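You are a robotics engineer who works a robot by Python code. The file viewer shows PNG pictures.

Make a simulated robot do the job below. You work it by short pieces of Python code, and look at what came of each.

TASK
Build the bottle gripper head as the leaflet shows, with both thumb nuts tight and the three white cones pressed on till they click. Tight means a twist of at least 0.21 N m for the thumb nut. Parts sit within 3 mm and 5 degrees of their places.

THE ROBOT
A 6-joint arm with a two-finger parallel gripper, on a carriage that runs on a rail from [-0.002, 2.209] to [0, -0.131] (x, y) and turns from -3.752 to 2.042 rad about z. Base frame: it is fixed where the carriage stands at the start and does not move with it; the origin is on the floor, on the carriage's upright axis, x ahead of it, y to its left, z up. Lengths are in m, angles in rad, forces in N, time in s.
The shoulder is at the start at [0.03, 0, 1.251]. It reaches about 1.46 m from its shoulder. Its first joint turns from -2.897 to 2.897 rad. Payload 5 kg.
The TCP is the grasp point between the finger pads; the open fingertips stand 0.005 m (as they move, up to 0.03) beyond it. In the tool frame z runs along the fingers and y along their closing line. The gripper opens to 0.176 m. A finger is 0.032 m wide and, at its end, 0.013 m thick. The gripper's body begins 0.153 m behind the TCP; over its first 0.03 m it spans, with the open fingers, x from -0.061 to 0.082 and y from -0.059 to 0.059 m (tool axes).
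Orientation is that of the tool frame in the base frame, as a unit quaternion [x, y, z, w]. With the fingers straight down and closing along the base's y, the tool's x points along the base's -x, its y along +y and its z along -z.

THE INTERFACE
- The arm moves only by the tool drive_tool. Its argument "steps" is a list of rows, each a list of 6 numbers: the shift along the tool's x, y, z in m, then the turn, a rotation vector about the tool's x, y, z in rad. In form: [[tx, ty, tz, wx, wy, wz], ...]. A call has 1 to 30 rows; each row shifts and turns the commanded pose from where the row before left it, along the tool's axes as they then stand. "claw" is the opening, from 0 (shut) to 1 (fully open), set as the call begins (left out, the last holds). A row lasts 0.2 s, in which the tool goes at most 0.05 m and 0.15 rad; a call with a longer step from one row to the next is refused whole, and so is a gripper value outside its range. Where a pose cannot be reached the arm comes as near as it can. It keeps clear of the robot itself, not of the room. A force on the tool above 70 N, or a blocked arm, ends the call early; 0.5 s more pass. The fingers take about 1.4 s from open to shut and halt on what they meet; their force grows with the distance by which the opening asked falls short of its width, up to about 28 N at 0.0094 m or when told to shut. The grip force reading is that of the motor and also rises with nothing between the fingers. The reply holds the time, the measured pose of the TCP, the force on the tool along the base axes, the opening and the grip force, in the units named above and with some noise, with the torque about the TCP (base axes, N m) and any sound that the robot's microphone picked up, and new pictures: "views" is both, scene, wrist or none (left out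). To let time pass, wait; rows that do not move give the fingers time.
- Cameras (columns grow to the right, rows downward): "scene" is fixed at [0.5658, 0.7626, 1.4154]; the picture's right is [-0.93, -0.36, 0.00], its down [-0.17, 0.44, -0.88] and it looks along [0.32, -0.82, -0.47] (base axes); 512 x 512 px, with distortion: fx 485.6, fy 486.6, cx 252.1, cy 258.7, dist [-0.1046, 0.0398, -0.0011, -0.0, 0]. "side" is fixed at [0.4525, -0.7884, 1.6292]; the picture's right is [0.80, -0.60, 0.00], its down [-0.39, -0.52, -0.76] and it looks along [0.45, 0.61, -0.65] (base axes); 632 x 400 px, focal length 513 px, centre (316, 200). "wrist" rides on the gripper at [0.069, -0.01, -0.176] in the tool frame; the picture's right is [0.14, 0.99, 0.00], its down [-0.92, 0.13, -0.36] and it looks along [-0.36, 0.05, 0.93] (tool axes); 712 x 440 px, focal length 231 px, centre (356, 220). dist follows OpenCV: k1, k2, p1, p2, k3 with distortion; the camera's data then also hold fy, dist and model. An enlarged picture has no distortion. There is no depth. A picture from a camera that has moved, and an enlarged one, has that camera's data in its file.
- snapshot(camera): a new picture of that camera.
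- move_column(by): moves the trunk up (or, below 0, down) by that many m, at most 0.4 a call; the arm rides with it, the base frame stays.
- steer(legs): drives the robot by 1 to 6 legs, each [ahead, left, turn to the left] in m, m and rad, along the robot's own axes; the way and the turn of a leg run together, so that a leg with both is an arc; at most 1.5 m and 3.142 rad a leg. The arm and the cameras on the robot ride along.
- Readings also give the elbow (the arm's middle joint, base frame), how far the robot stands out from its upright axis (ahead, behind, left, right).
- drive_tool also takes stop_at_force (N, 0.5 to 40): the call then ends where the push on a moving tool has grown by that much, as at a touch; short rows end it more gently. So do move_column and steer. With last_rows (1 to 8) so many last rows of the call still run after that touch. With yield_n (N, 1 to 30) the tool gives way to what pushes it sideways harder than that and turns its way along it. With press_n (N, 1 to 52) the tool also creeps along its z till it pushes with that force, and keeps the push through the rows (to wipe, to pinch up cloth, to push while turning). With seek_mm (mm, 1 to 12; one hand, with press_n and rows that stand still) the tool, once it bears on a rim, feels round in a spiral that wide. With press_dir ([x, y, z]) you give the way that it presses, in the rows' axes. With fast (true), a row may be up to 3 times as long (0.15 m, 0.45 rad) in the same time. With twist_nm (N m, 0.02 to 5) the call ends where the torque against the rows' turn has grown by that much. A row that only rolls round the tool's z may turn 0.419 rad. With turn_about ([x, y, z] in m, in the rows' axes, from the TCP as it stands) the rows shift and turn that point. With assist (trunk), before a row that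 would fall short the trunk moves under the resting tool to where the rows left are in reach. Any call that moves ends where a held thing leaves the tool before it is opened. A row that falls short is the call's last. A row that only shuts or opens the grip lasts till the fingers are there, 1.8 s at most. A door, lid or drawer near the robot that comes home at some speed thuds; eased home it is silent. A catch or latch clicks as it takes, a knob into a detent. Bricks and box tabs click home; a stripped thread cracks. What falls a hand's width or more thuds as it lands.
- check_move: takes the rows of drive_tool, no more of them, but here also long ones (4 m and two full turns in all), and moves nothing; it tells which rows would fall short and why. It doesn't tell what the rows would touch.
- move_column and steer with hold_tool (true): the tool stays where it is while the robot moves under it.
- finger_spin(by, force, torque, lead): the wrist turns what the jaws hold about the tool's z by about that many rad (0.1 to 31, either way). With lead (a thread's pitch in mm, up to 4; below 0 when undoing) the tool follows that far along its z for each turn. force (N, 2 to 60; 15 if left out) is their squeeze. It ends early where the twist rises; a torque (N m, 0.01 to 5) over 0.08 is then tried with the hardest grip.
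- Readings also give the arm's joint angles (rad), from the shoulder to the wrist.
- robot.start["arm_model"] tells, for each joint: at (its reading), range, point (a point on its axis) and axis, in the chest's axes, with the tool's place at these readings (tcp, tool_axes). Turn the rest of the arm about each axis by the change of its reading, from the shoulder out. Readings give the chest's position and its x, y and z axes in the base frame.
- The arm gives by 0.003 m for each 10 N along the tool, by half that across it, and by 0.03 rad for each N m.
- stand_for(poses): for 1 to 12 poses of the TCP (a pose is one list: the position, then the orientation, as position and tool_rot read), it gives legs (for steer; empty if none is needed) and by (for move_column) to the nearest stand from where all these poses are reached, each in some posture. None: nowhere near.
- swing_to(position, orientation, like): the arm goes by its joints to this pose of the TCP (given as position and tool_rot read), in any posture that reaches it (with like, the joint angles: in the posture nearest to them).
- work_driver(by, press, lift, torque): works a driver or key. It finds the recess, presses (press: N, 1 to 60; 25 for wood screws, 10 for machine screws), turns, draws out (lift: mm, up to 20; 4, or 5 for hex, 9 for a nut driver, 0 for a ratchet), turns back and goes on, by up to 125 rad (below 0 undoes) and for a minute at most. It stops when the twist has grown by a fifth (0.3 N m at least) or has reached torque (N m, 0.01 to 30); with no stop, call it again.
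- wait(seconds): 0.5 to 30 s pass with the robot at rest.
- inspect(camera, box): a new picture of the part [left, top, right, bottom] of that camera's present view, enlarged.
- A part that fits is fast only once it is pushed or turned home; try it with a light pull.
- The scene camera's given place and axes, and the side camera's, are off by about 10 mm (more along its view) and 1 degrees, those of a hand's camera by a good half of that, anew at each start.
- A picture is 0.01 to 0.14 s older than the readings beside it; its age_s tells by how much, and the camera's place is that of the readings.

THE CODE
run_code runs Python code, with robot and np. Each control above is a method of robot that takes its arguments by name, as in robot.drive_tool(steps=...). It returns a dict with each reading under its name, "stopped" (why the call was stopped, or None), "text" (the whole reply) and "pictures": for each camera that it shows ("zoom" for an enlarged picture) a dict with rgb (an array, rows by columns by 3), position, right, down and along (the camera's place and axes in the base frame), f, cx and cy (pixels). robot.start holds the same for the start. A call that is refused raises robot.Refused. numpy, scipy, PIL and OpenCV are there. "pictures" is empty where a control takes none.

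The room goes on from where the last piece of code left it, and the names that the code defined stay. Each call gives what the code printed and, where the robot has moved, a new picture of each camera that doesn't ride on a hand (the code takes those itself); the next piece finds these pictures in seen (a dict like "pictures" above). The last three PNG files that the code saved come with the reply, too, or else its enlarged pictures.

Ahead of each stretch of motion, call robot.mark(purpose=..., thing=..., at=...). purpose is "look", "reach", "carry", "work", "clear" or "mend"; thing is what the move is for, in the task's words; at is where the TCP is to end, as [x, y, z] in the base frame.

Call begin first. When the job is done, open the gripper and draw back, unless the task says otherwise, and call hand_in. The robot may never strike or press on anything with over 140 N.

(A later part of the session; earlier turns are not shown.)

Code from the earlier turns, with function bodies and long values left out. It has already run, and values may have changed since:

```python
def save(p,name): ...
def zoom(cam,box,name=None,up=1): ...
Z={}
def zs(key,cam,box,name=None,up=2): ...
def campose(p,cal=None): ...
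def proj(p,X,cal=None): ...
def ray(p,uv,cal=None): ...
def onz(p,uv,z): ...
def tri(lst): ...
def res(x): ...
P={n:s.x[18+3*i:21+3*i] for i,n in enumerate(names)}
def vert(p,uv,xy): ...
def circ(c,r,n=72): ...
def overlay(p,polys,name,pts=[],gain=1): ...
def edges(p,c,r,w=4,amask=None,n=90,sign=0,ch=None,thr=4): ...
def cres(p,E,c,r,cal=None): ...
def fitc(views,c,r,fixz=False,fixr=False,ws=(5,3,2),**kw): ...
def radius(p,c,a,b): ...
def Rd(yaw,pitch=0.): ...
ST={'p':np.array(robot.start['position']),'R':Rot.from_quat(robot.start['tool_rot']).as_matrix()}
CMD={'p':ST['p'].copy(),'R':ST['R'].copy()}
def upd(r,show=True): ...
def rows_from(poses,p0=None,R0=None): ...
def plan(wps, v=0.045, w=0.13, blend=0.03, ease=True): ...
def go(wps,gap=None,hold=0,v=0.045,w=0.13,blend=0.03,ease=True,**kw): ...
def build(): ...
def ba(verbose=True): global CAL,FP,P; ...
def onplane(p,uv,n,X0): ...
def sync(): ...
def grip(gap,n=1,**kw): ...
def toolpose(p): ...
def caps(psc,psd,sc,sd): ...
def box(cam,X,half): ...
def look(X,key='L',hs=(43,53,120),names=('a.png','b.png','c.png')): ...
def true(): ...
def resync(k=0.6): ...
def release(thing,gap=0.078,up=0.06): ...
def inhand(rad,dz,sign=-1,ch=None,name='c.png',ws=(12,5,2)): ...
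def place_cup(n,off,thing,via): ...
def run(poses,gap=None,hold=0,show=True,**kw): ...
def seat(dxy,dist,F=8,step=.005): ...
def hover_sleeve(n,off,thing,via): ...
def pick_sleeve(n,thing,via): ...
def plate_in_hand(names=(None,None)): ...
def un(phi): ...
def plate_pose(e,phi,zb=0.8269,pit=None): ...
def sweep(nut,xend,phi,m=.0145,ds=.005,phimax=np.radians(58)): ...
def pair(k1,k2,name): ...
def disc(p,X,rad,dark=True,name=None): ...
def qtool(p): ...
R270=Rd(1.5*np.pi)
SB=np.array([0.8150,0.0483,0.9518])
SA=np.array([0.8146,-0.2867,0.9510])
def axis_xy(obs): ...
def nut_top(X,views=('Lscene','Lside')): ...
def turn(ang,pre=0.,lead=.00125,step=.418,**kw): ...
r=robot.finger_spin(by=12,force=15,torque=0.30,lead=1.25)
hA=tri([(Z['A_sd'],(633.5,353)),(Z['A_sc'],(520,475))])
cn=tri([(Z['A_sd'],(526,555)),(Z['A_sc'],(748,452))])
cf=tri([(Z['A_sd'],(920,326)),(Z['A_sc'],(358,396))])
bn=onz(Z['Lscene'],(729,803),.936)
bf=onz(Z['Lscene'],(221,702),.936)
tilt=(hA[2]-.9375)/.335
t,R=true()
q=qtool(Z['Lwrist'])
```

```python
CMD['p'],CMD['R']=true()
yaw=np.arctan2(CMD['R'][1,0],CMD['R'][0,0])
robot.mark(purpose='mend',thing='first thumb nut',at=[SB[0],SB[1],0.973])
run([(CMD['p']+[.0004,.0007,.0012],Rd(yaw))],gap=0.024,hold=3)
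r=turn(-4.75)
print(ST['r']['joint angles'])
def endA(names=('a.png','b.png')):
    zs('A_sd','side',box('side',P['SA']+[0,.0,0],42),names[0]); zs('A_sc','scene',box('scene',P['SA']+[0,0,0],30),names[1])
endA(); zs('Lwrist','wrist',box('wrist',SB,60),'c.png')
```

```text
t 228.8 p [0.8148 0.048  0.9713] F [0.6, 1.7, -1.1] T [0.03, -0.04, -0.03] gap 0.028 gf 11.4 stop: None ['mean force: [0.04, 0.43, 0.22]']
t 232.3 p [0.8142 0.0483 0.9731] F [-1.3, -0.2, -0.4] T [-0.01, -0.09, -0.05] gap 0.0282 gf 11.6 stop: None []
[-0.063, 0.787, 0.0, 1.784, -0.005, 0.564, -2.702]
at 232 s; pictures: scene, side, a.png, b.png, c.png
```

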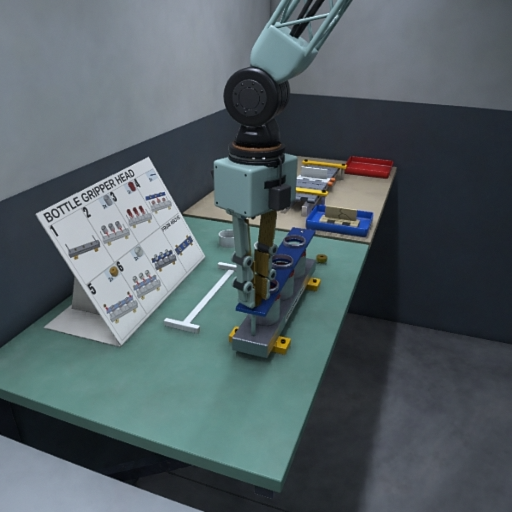

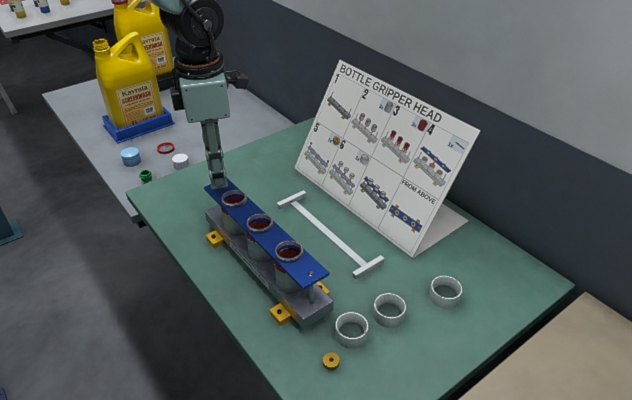

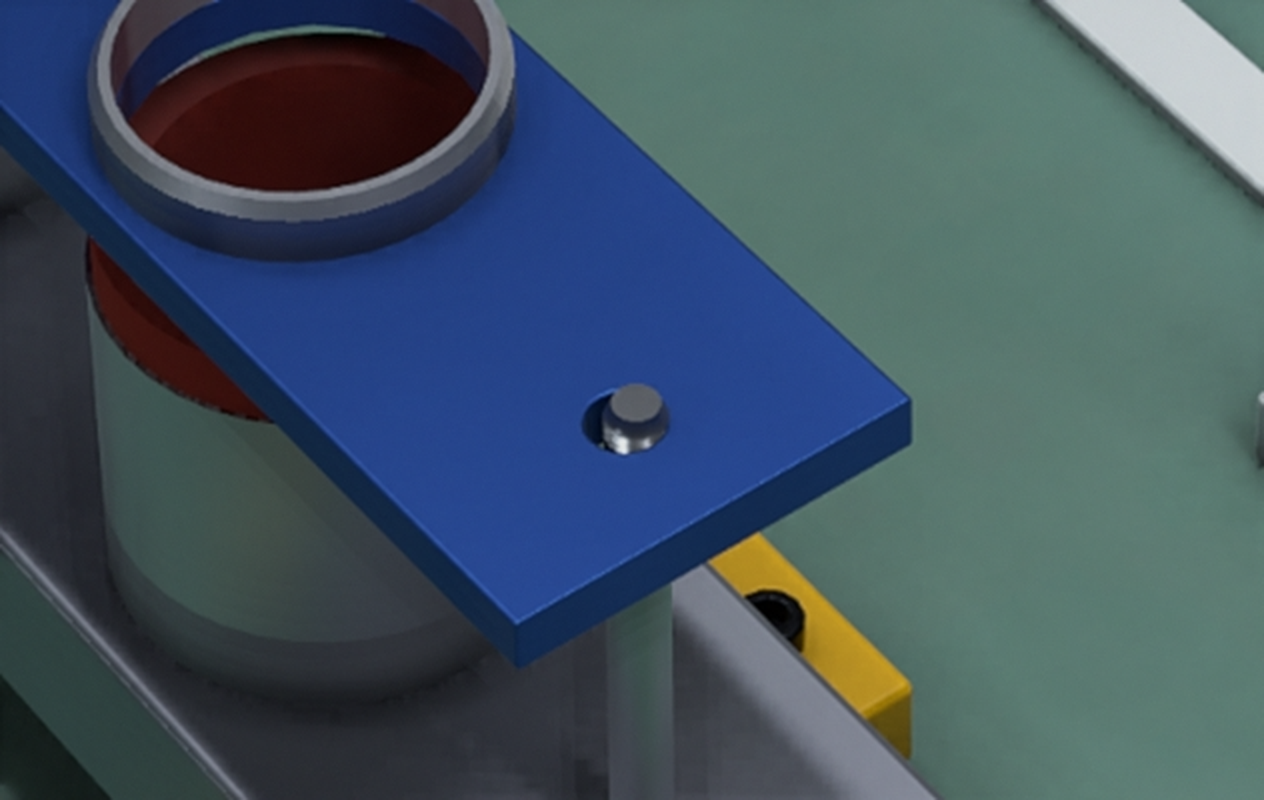

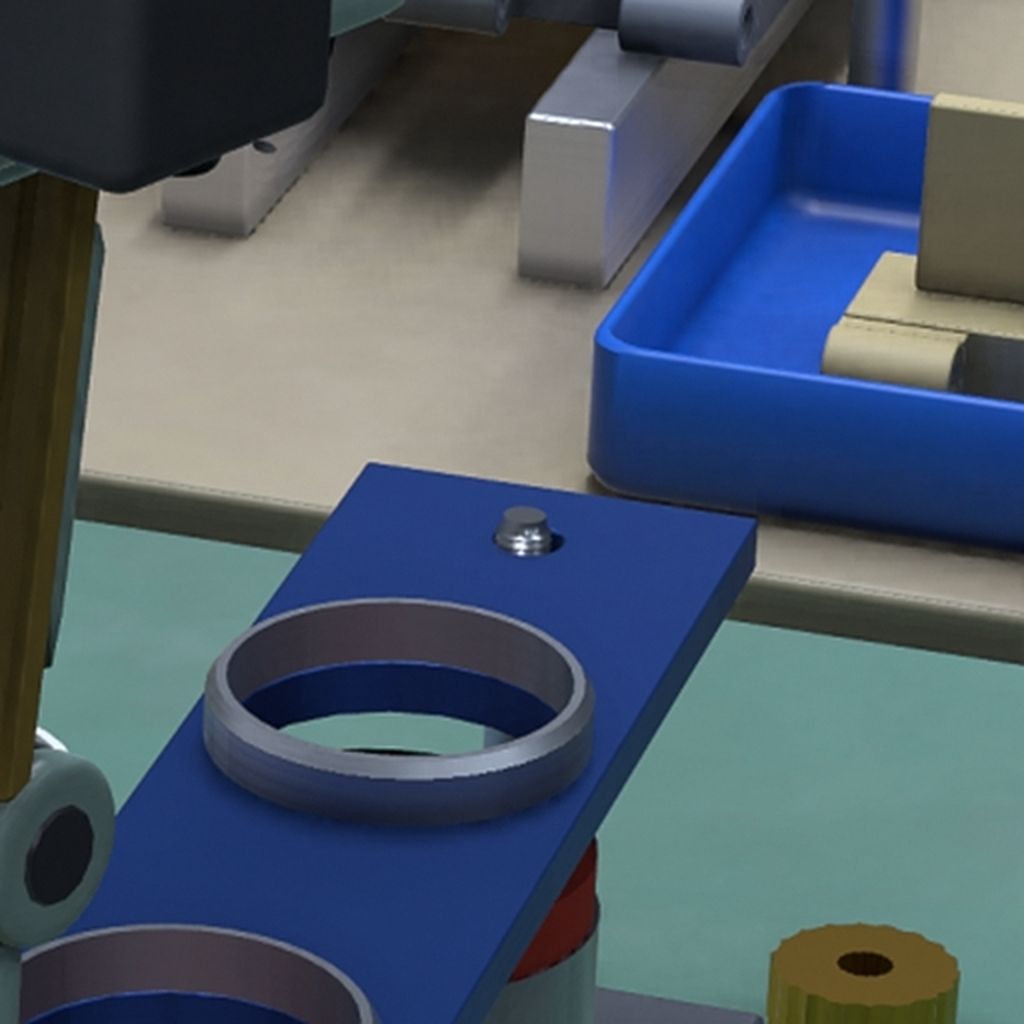

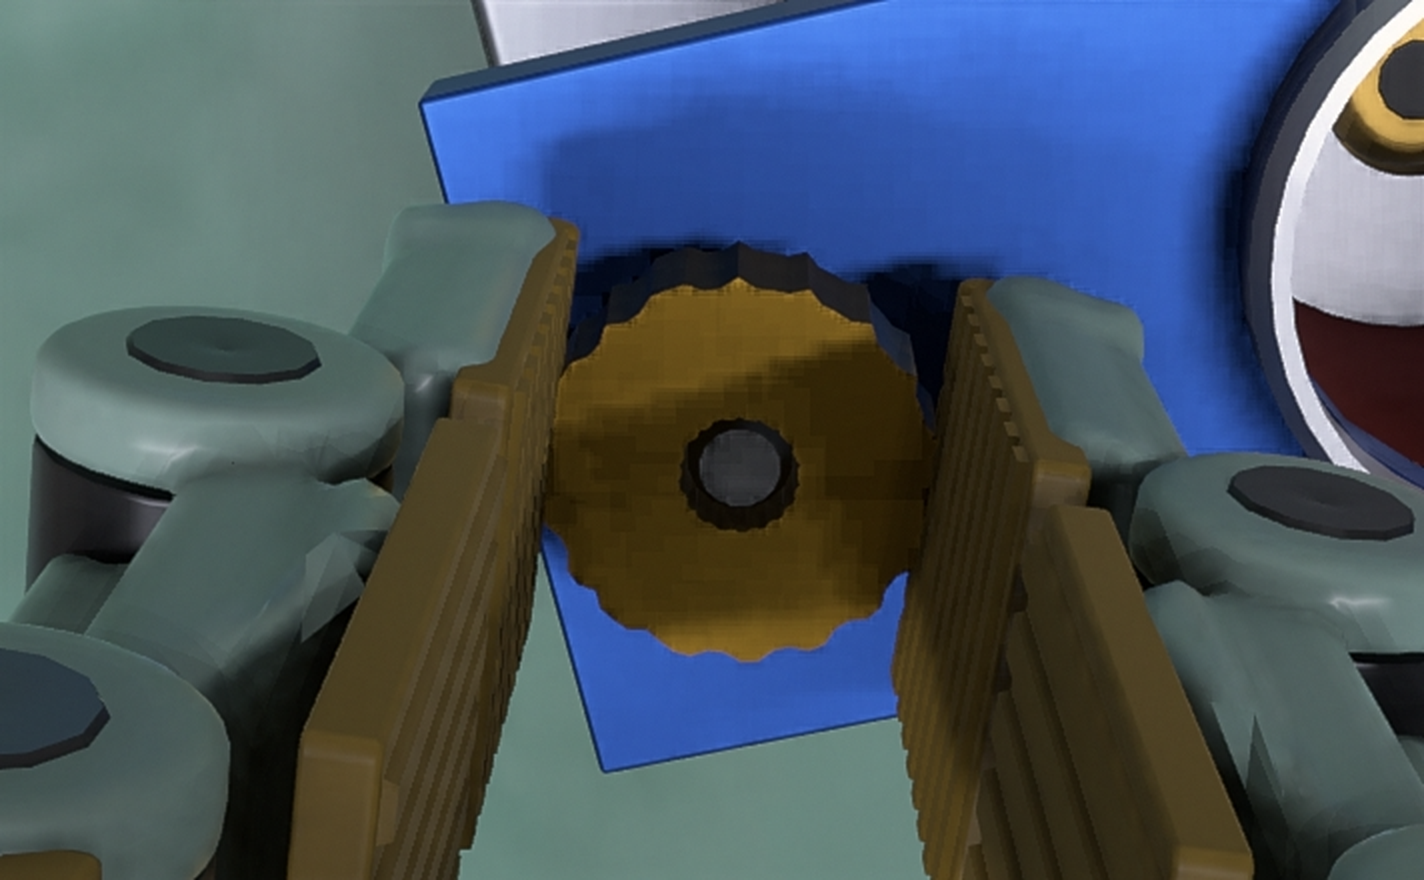

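```python
hA=tri([(Z['A_sd'],(625,422)),(Z['A_sc'],(528,541))]); print(hA)
rem=(hA[2]-.9385)/(.9581-hA[2])*4.75; print('rad to level',rem)
back=float(min(5.4,rem+.3))
run([],gap=0.036,hold=1)
turn(back,lead=0)
run([],gap=0.024,hold=2)
turn(-back)
print(ST['r']['joint angles'])
endA(); zs('All','side',[190,160,400,335],'c.png')
```

```text
[ 0.8136 -0.2858  0.9479]
rad to level 4.387557105948633
t 233.3 p [0.8147 0.048  0.973 ] F [-0.1, -0.3, -0.1] T [0.0, -0.01, -0.05] gap 0.0359 gf 0.2 stop: None ['mean force: [-0.25, 0.38, 0.11]']
t 236.8 p [0.8146 0.0476 0.973 ] F [0.7, -0.2, 0.0] T [0.05, -0.02, 0.0] gap 0.0359 gf 0.1 stop: None []
t 237.7 p [0.8143 0.0476 0.973 ] F [-1.9, -0.2, 1.3] T [0.02, 0.11, -0.02] gap 0.0284 gf 11.5 stop: None ['mean force: [-0.71, 0.23, 0.39]']
t 241.2 p [0.8144 0.0488 0.9748] F [1.3, 0.0, -0.8] T [0.03, 0.07, 0.04] gap 0.0281 gf 10.8 stop: None []
[-0.063, 0.787, 0.0, 1.78, -0.007, 0.572, -2.7]
at 241 s; pictures: scene, side, a.png, b.png, c.png
```

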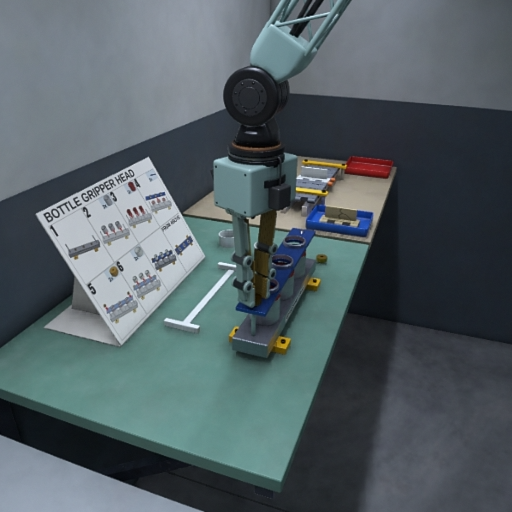

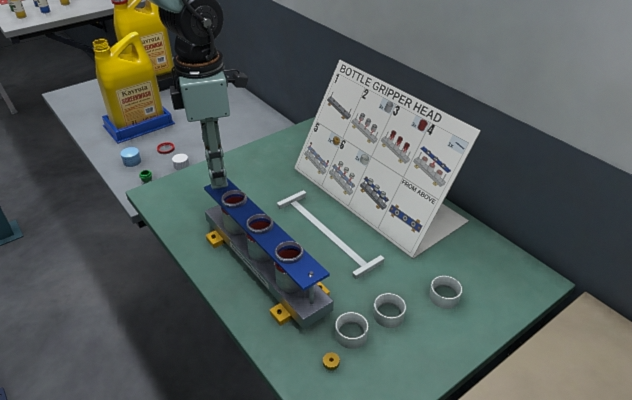

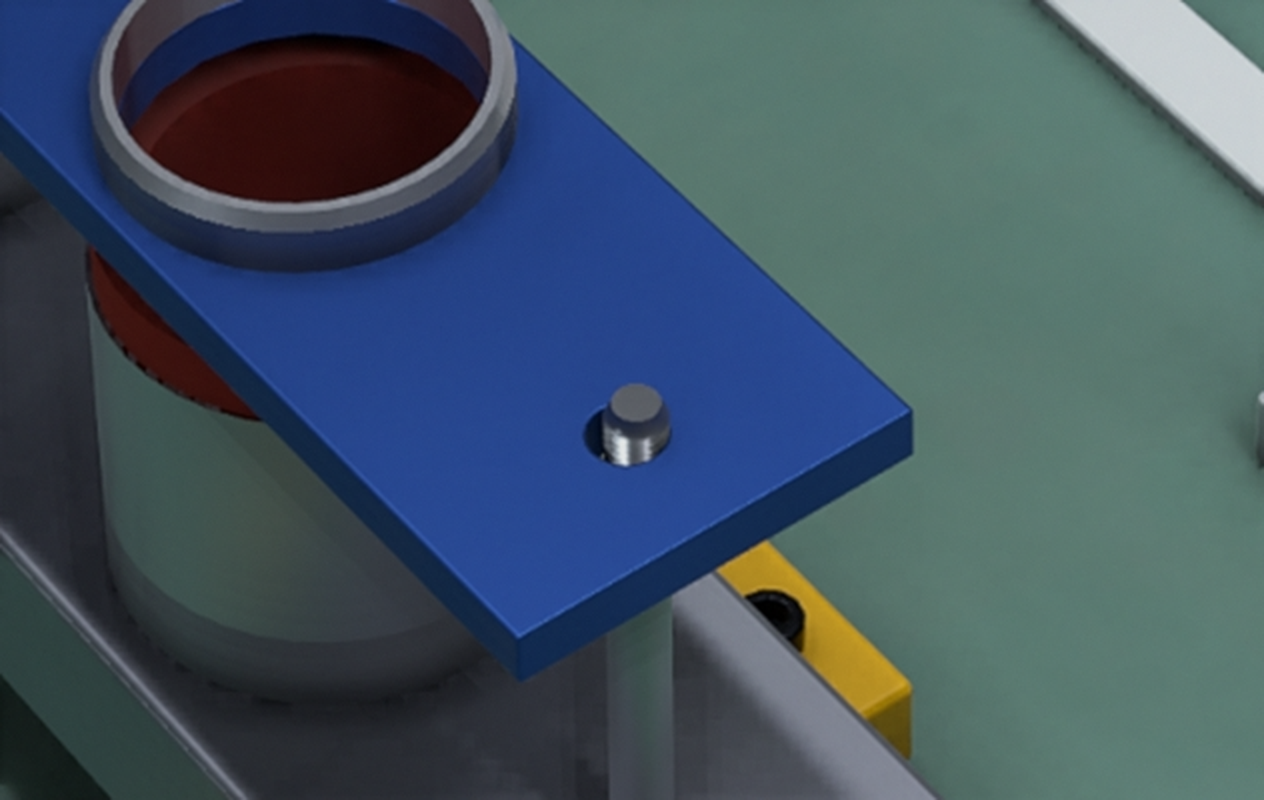

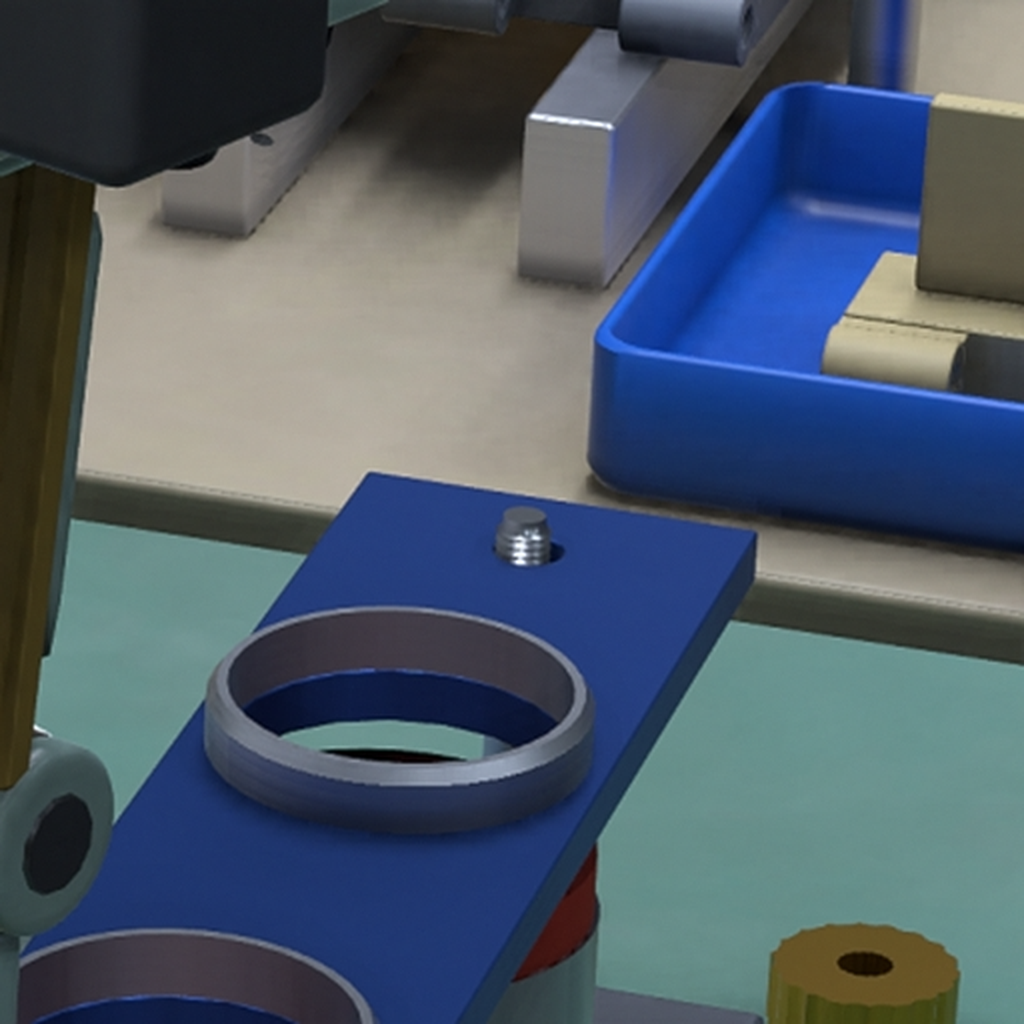

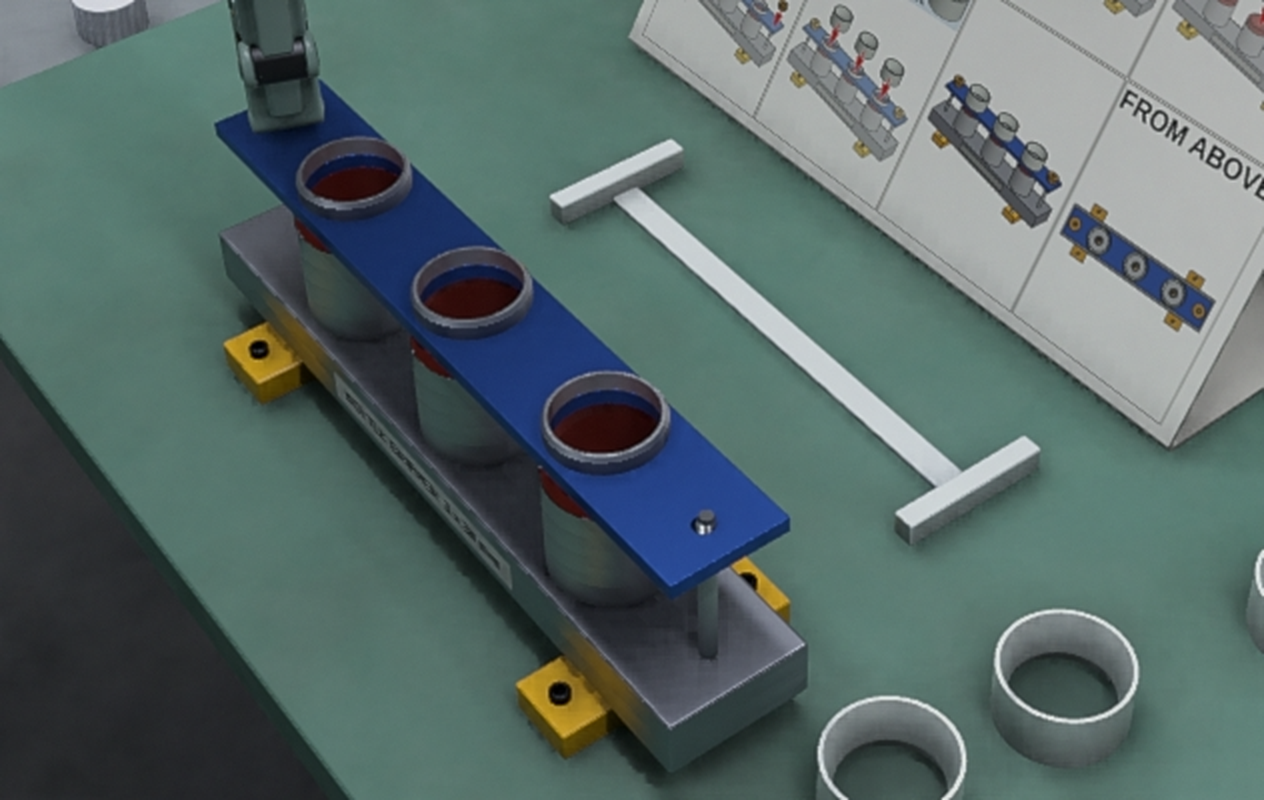

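```python
hA=tri([(Z['A_sd'],(627,434)),(Z['A_sc'],(528,552))]); sA_=tri([(Z['A_sd'],(636,403)),(Z['A_sc'],(524,516))]); print(hA,sA_)
cn=tri([(Z['A_sd'],(519,638)),(Z['A_sc'],(756,533))]); cf=tri([(Z['A_sd'],(912,409)),(Z['A_sc'],(369,472))]); print(cn,cf,(cn+cf)/2)
zs('B_sc','scene',box('scene',P['SB']+[0,-.02,-.025],40),'a.png'); zs('B_sd','side',box('side',P['SB']+[0,-.02,-.02],50),'b.png'); zs('A2','side',box('side',P['SA']+[0,.0,-.01],16),'c.png')
```

```text
[ 0.8136 -0.2861  0.9461] [ 0.8146 -0.2867  0.9513]
[ 0.7849 -0.3038  0.9464] [ 0.8422 -0.304   0.9468] [ 0.8136 -0.3039  0.9466]
at 241 s; pictures: a.png, b.png, c.png
```

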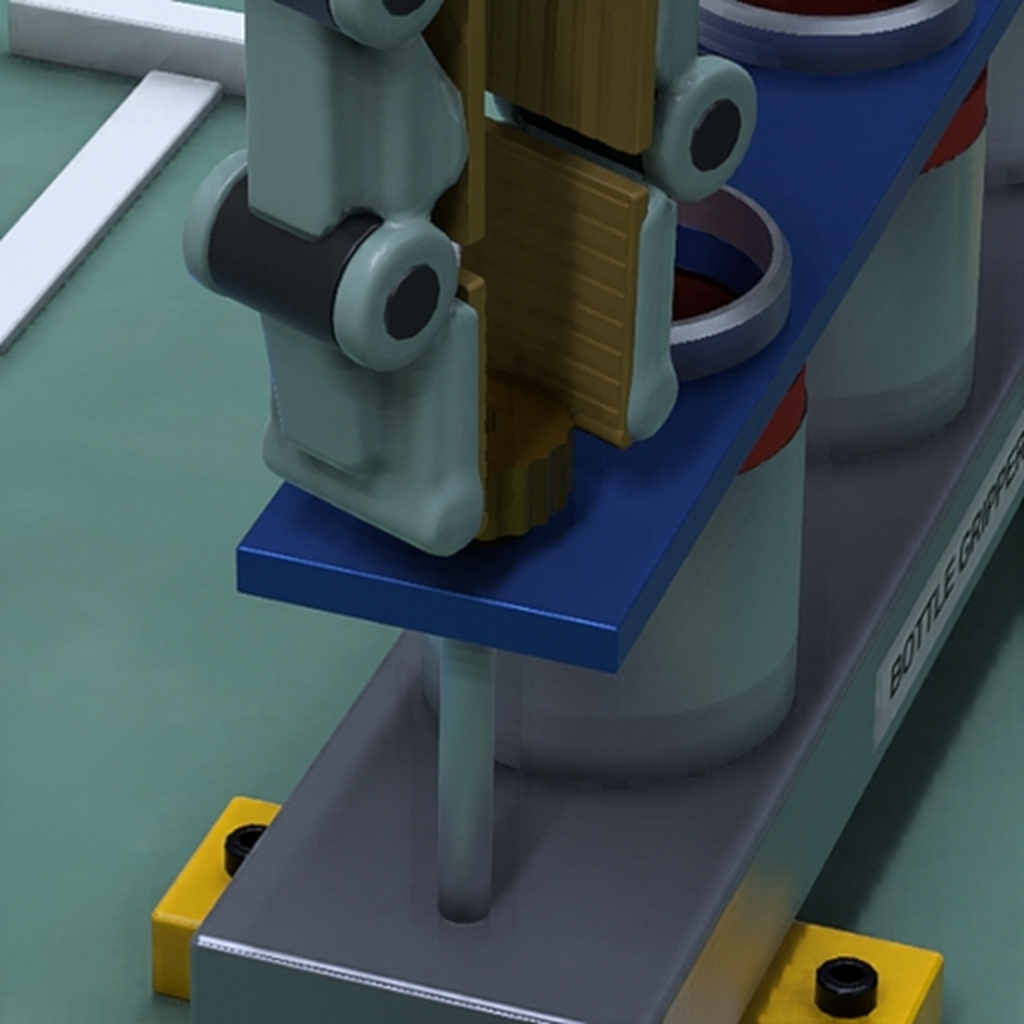

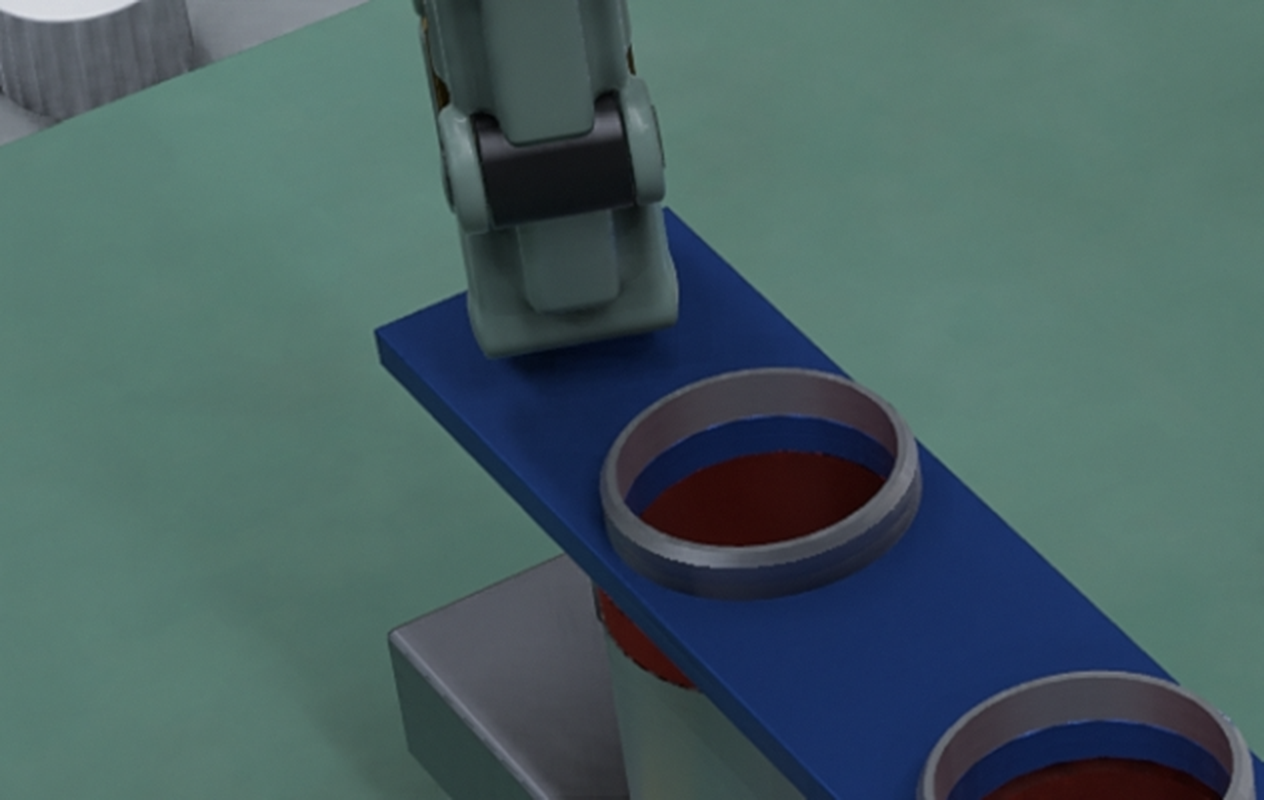

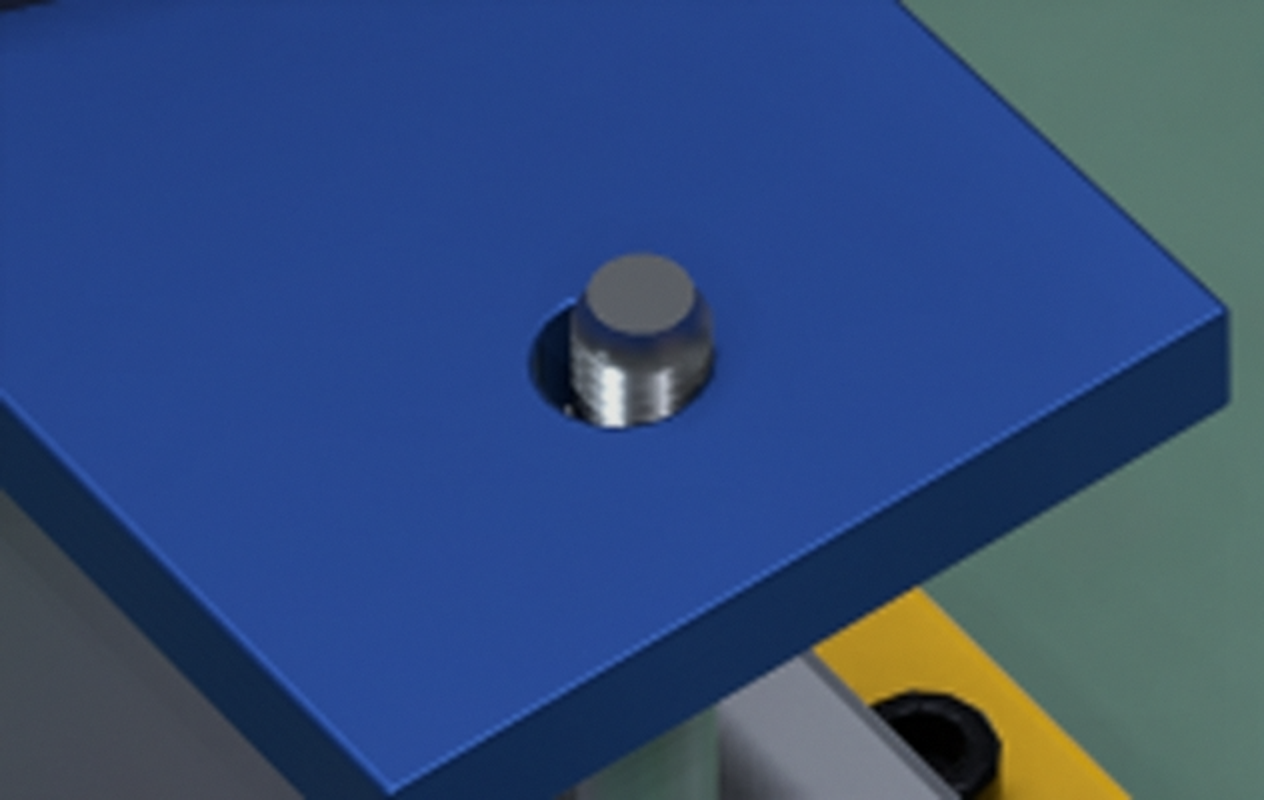

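```python
robot.mark(purpose='clear',thing='first thumb nut',at=[SB[0],SB[1],1.005])
c=CMD['p'].copy(); Rc=CMD['R'].copy()
run([(c,Rc),(c,Rc),(c+[0,0,.012],Rc),(c+[0,0,.03],Rc)],gap=.038)
g=np.array([0.8142,-0.275,0.9605])
robot.mark(purpose='mend',thing='blue plate',at=list(g))
go([(np.r_[g[:2],1.003],R270),g],gap=.072,blend=.02,hold=2)
t,R=true(); print(t,ST['r']['joint angles'])
look(np.r_[g[:2],.955],hs=(36,46,100))
```

```text
t 242.7 p [0.8144 0.048  1.0049] F [0.8, -1.0, -0.1] T [0.02, 0.02, -0.03] gap 0.0376 gf 0.0 stop: None []
t 245.6 p [ 0.8151 -0.2771  0.9668] F [-0.1, 0.2, 0.8] T [0.0, 0.01, 0.0] gap 0.0717 gf 0.0 stop: None ['mean force: [-0.1, -0.19, -0.96]']
[ 0.8138 -0.276   0.9639] [0.339, 0.845, 0.0, 1.66, 0.003, 0.632, -1.915]
at 246 s; pictures: scene, side, a.png, b.png, c.png
```

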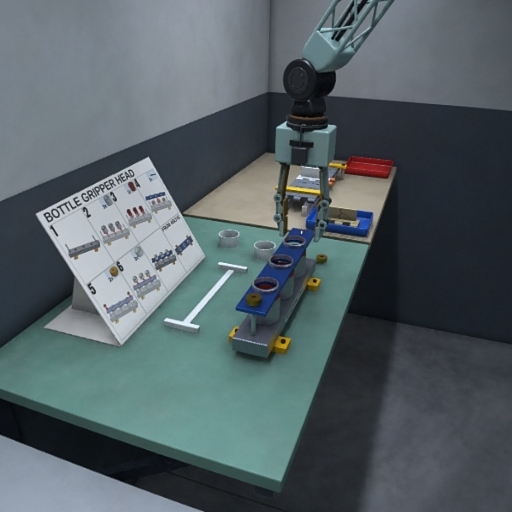

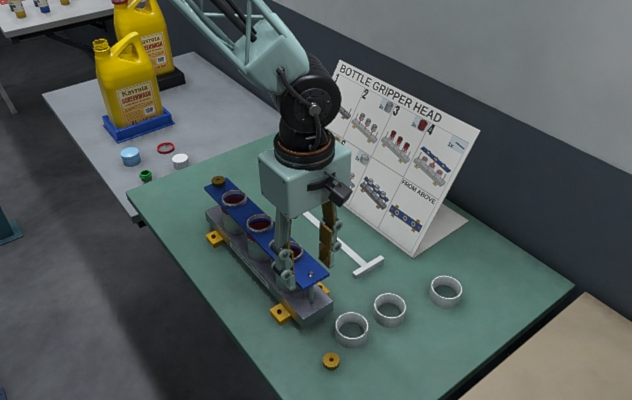

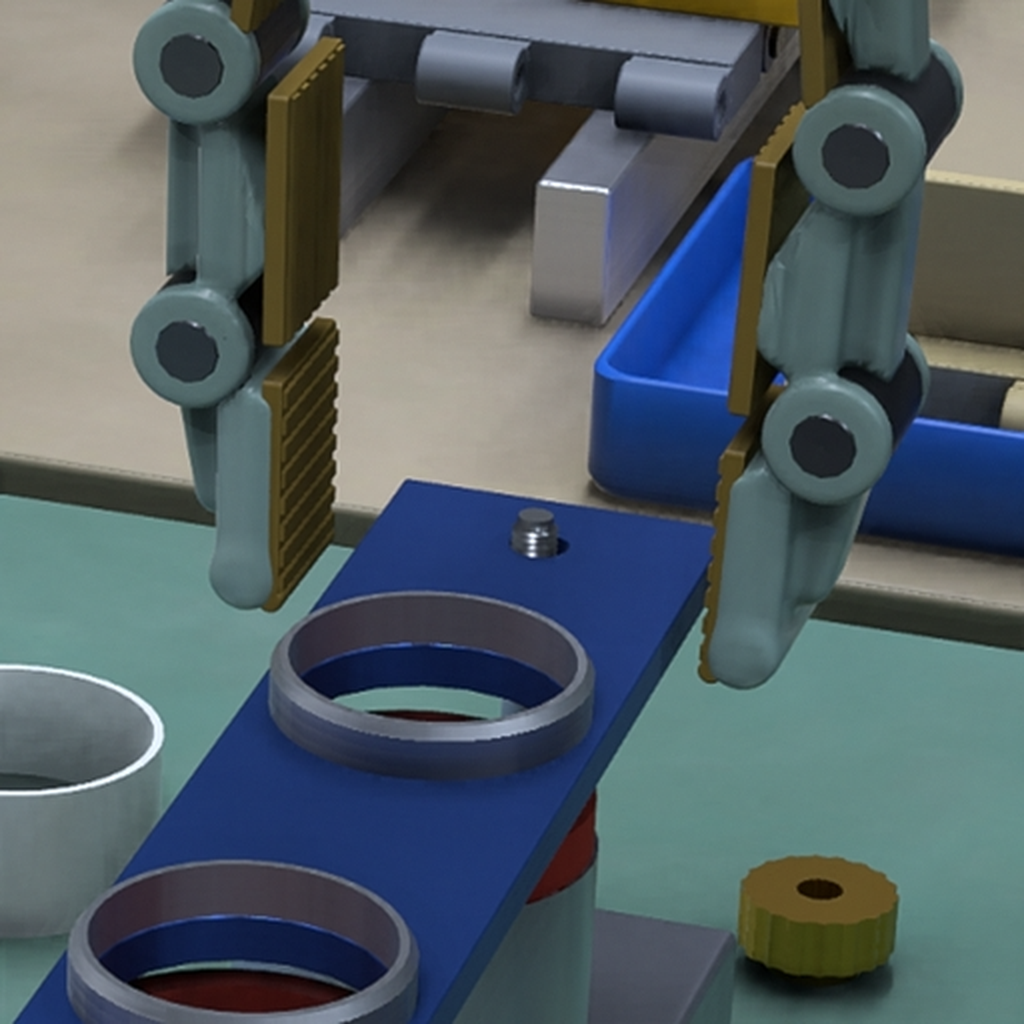

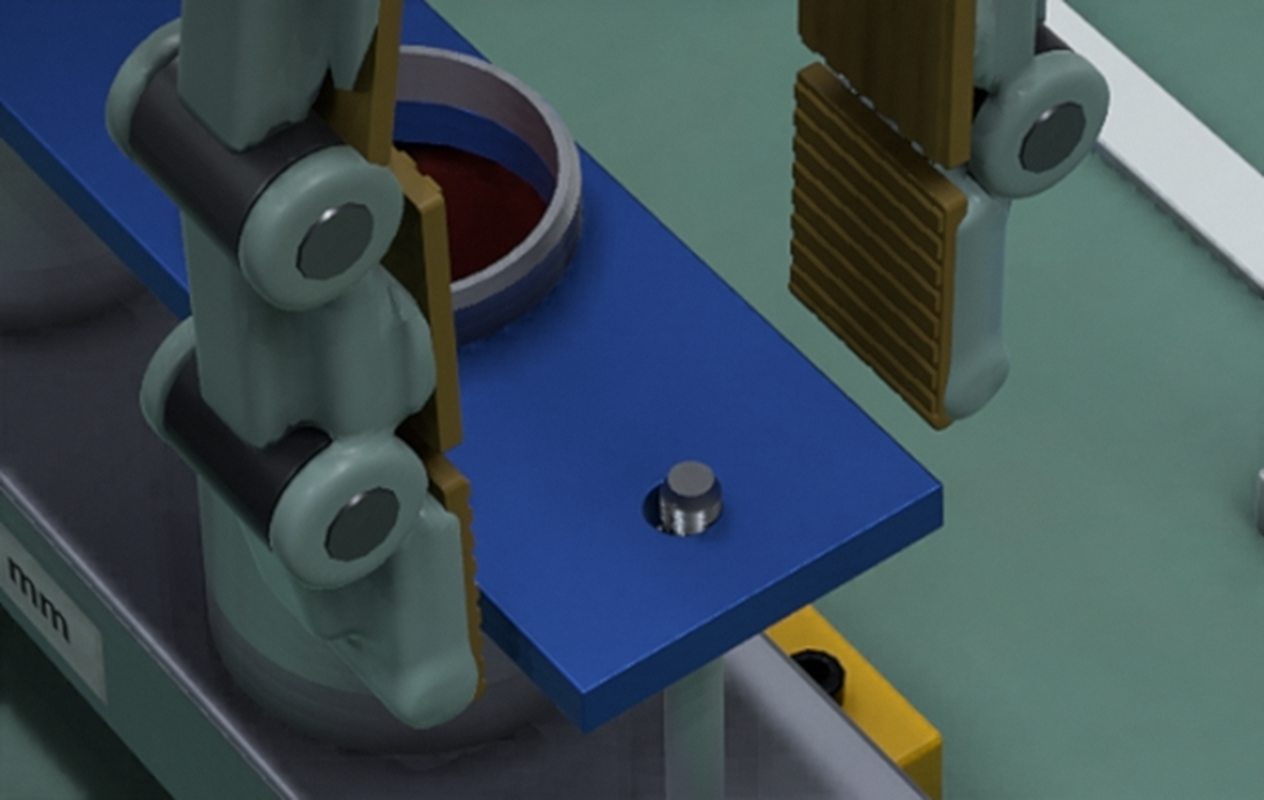

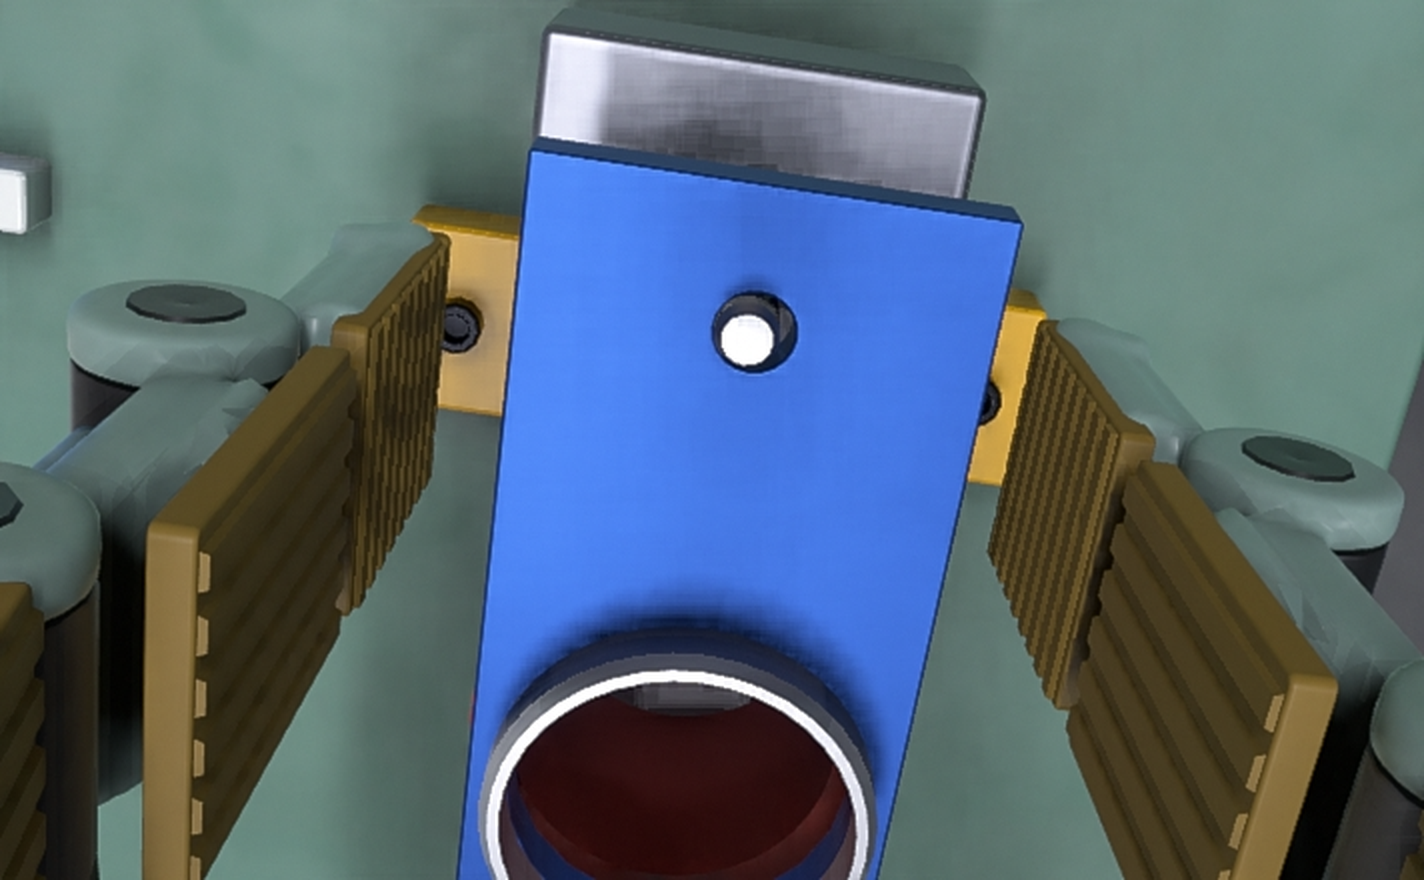

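```python
q=qtool(Z['Lwrist']); s_=onz(q,(746,339),-(t[2]-.9513))*[1,-1,-1]; print('stud in tool',s_*1e3)
d=R@np.array([0,s_[1]-.00068,0]); print(d*1e3)
CMD['p']=t.copy()
run([(CMD['p']+d+[0,0,-.003],R270)],gap=.052,hold=3)
t,R=true(); print(t)
zs('Lwrist','wrist',box('wrist',SA,60),'c.png'); endA()
```

```text
stud in tool [11.1346  1.2165 12.5607]
[-0.5365 -0.0012 -0.0033]
t 246.5 p [ 0.8149 -0.2764  0.9611] F [1.1, -0.5, -0.1] T [-0.09, -0.04, -0.08] gap 0.0579 gf 16.1 stop: None ['mean force: [0.38, -0.28, 0.03]']
[ 0.8127 -0.2753  0.9605]
at 247 s; pictures: scene, side, c.png, a.png, b.png
```

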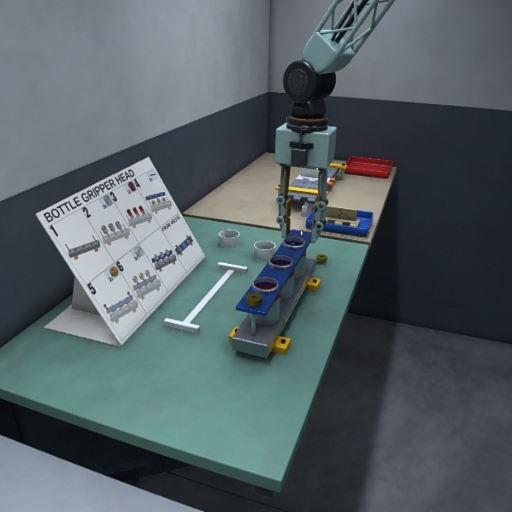

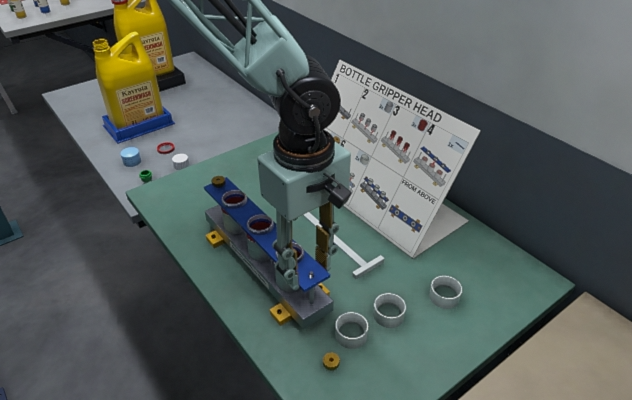

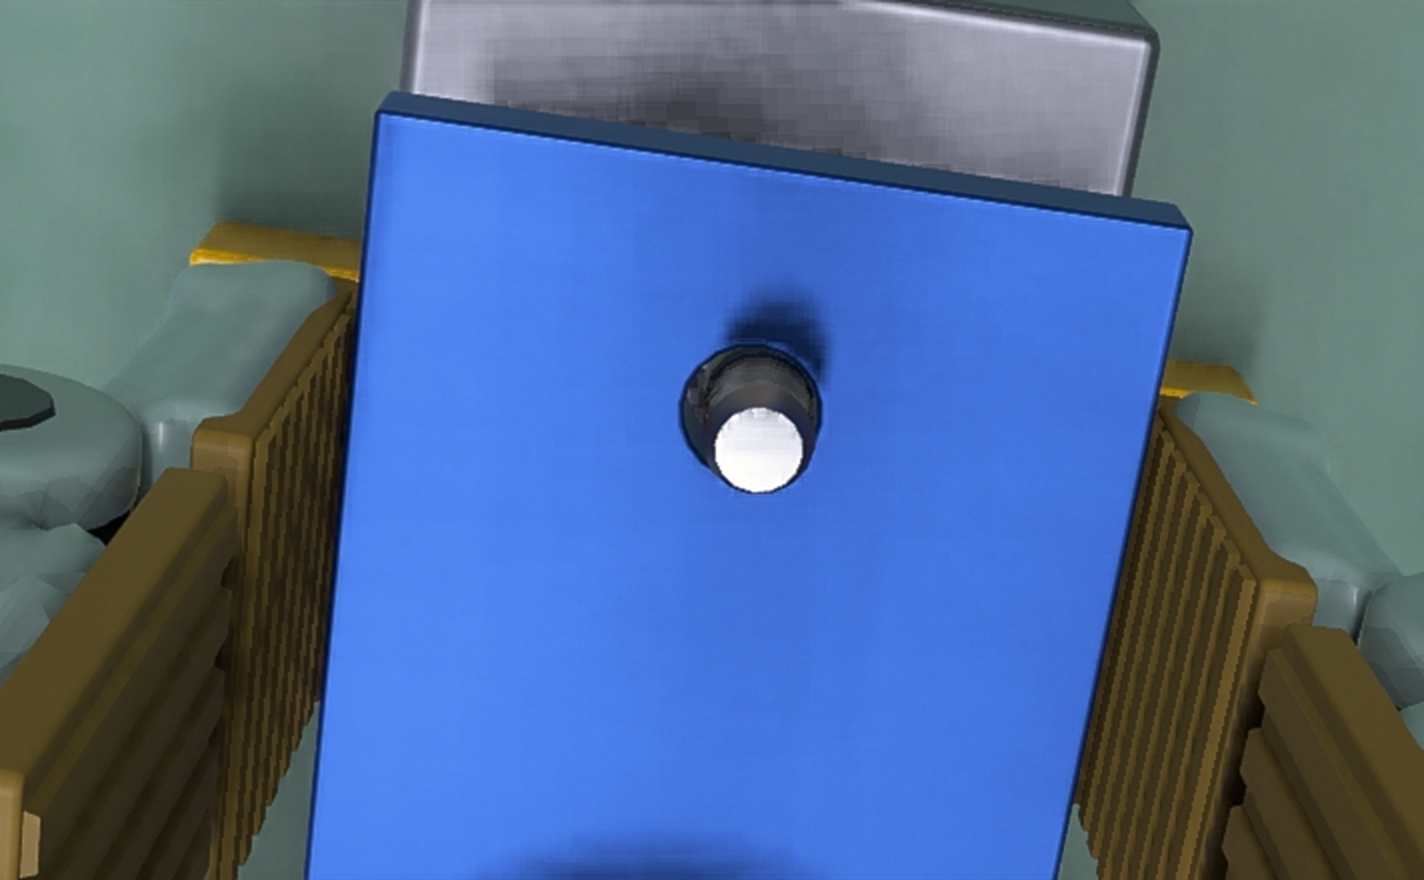

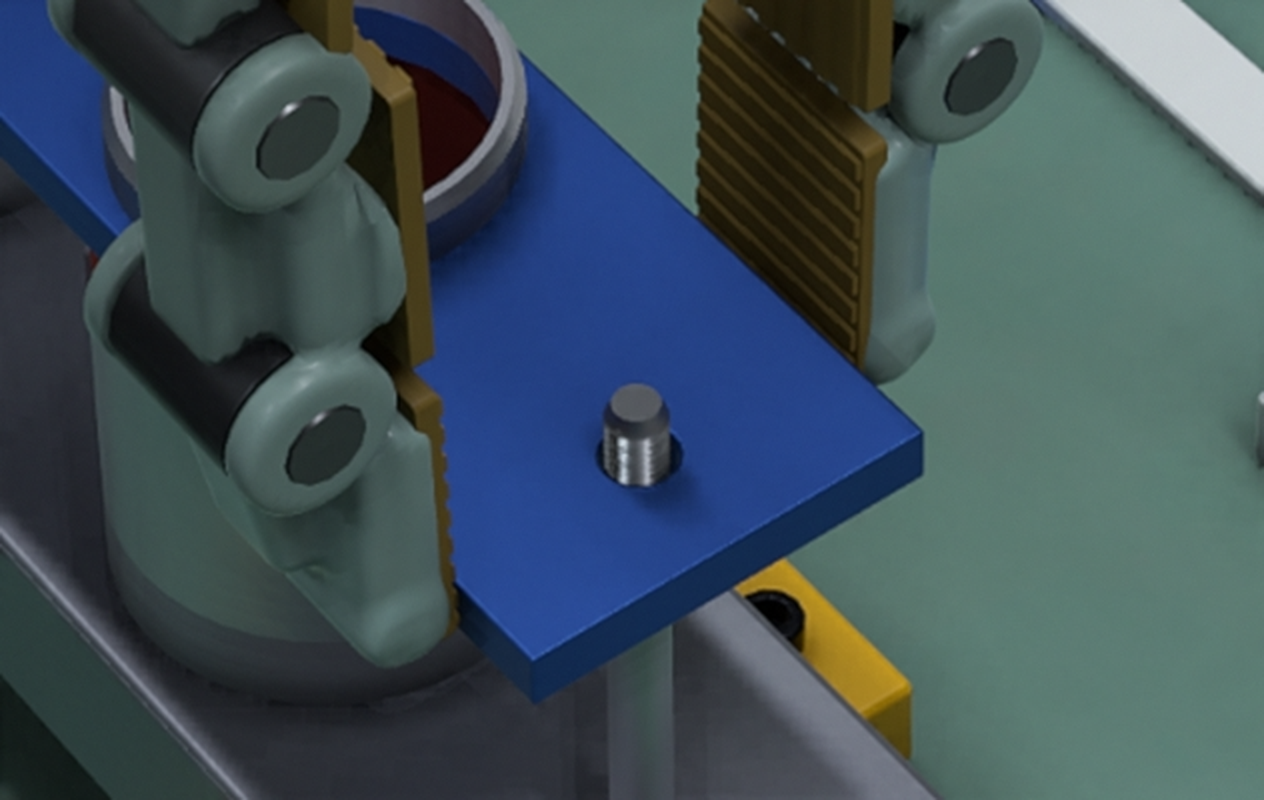

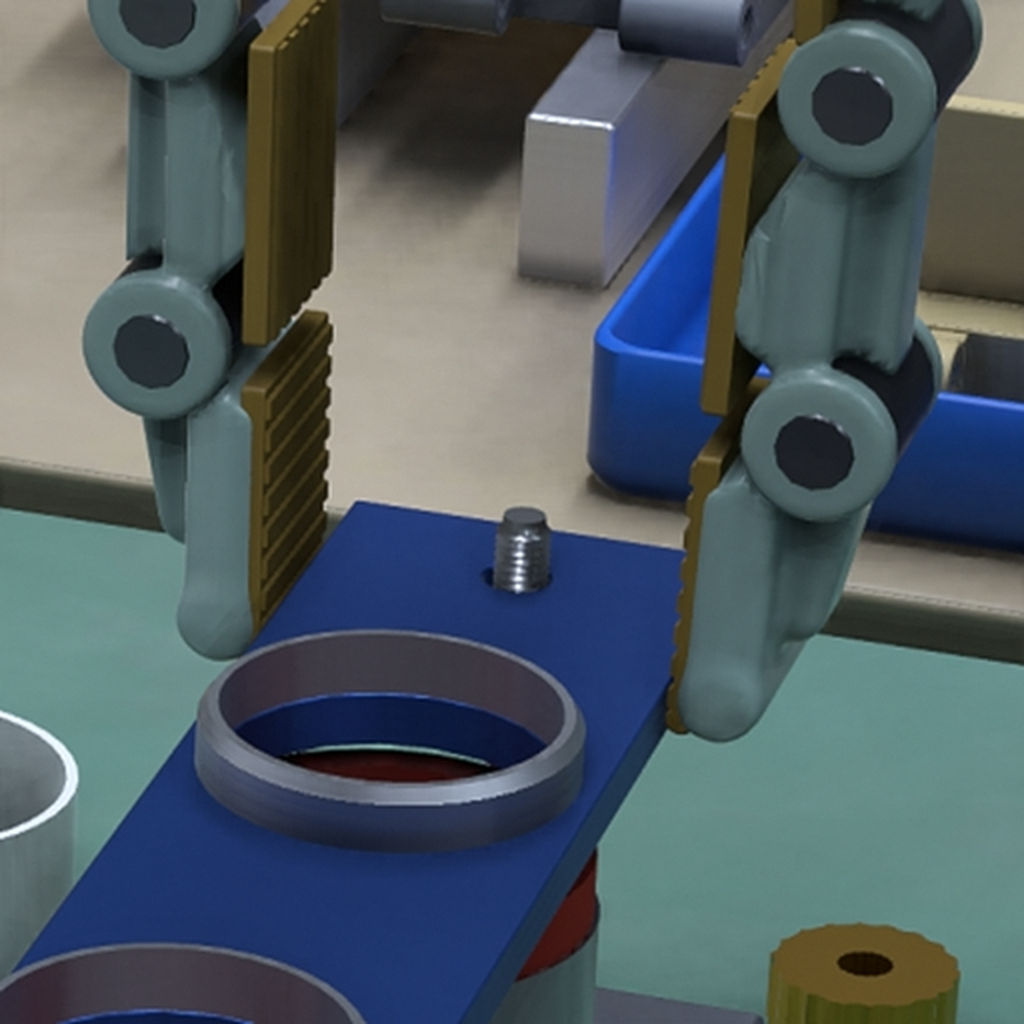

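```python
a=CMD['p']+[-.0003,0,0]
r=run([(a-[0,0,z],R270) for z in (.002,.004,.0055)],stop_at_force=6)
t,R=true(); print(t)
if r['stopped']: CMD['p'][2]=t[2]
endA(); zs('B_sc','scene',box('scene',P['SB']+[0,0,-.005],25),'c.png')
```

```text
t 247.5 p [ 0.8159 -0.2758  0.9571] F [-0.6, 1.3, 4.8] T [0.09, 0.05, 0.05] gap 0.0579 gf 16.4 stop: None []
[ 0.8146 -0.2756  0.9571]
at 248 s; pictures: scene, side, a.png, b.png, c.png
```

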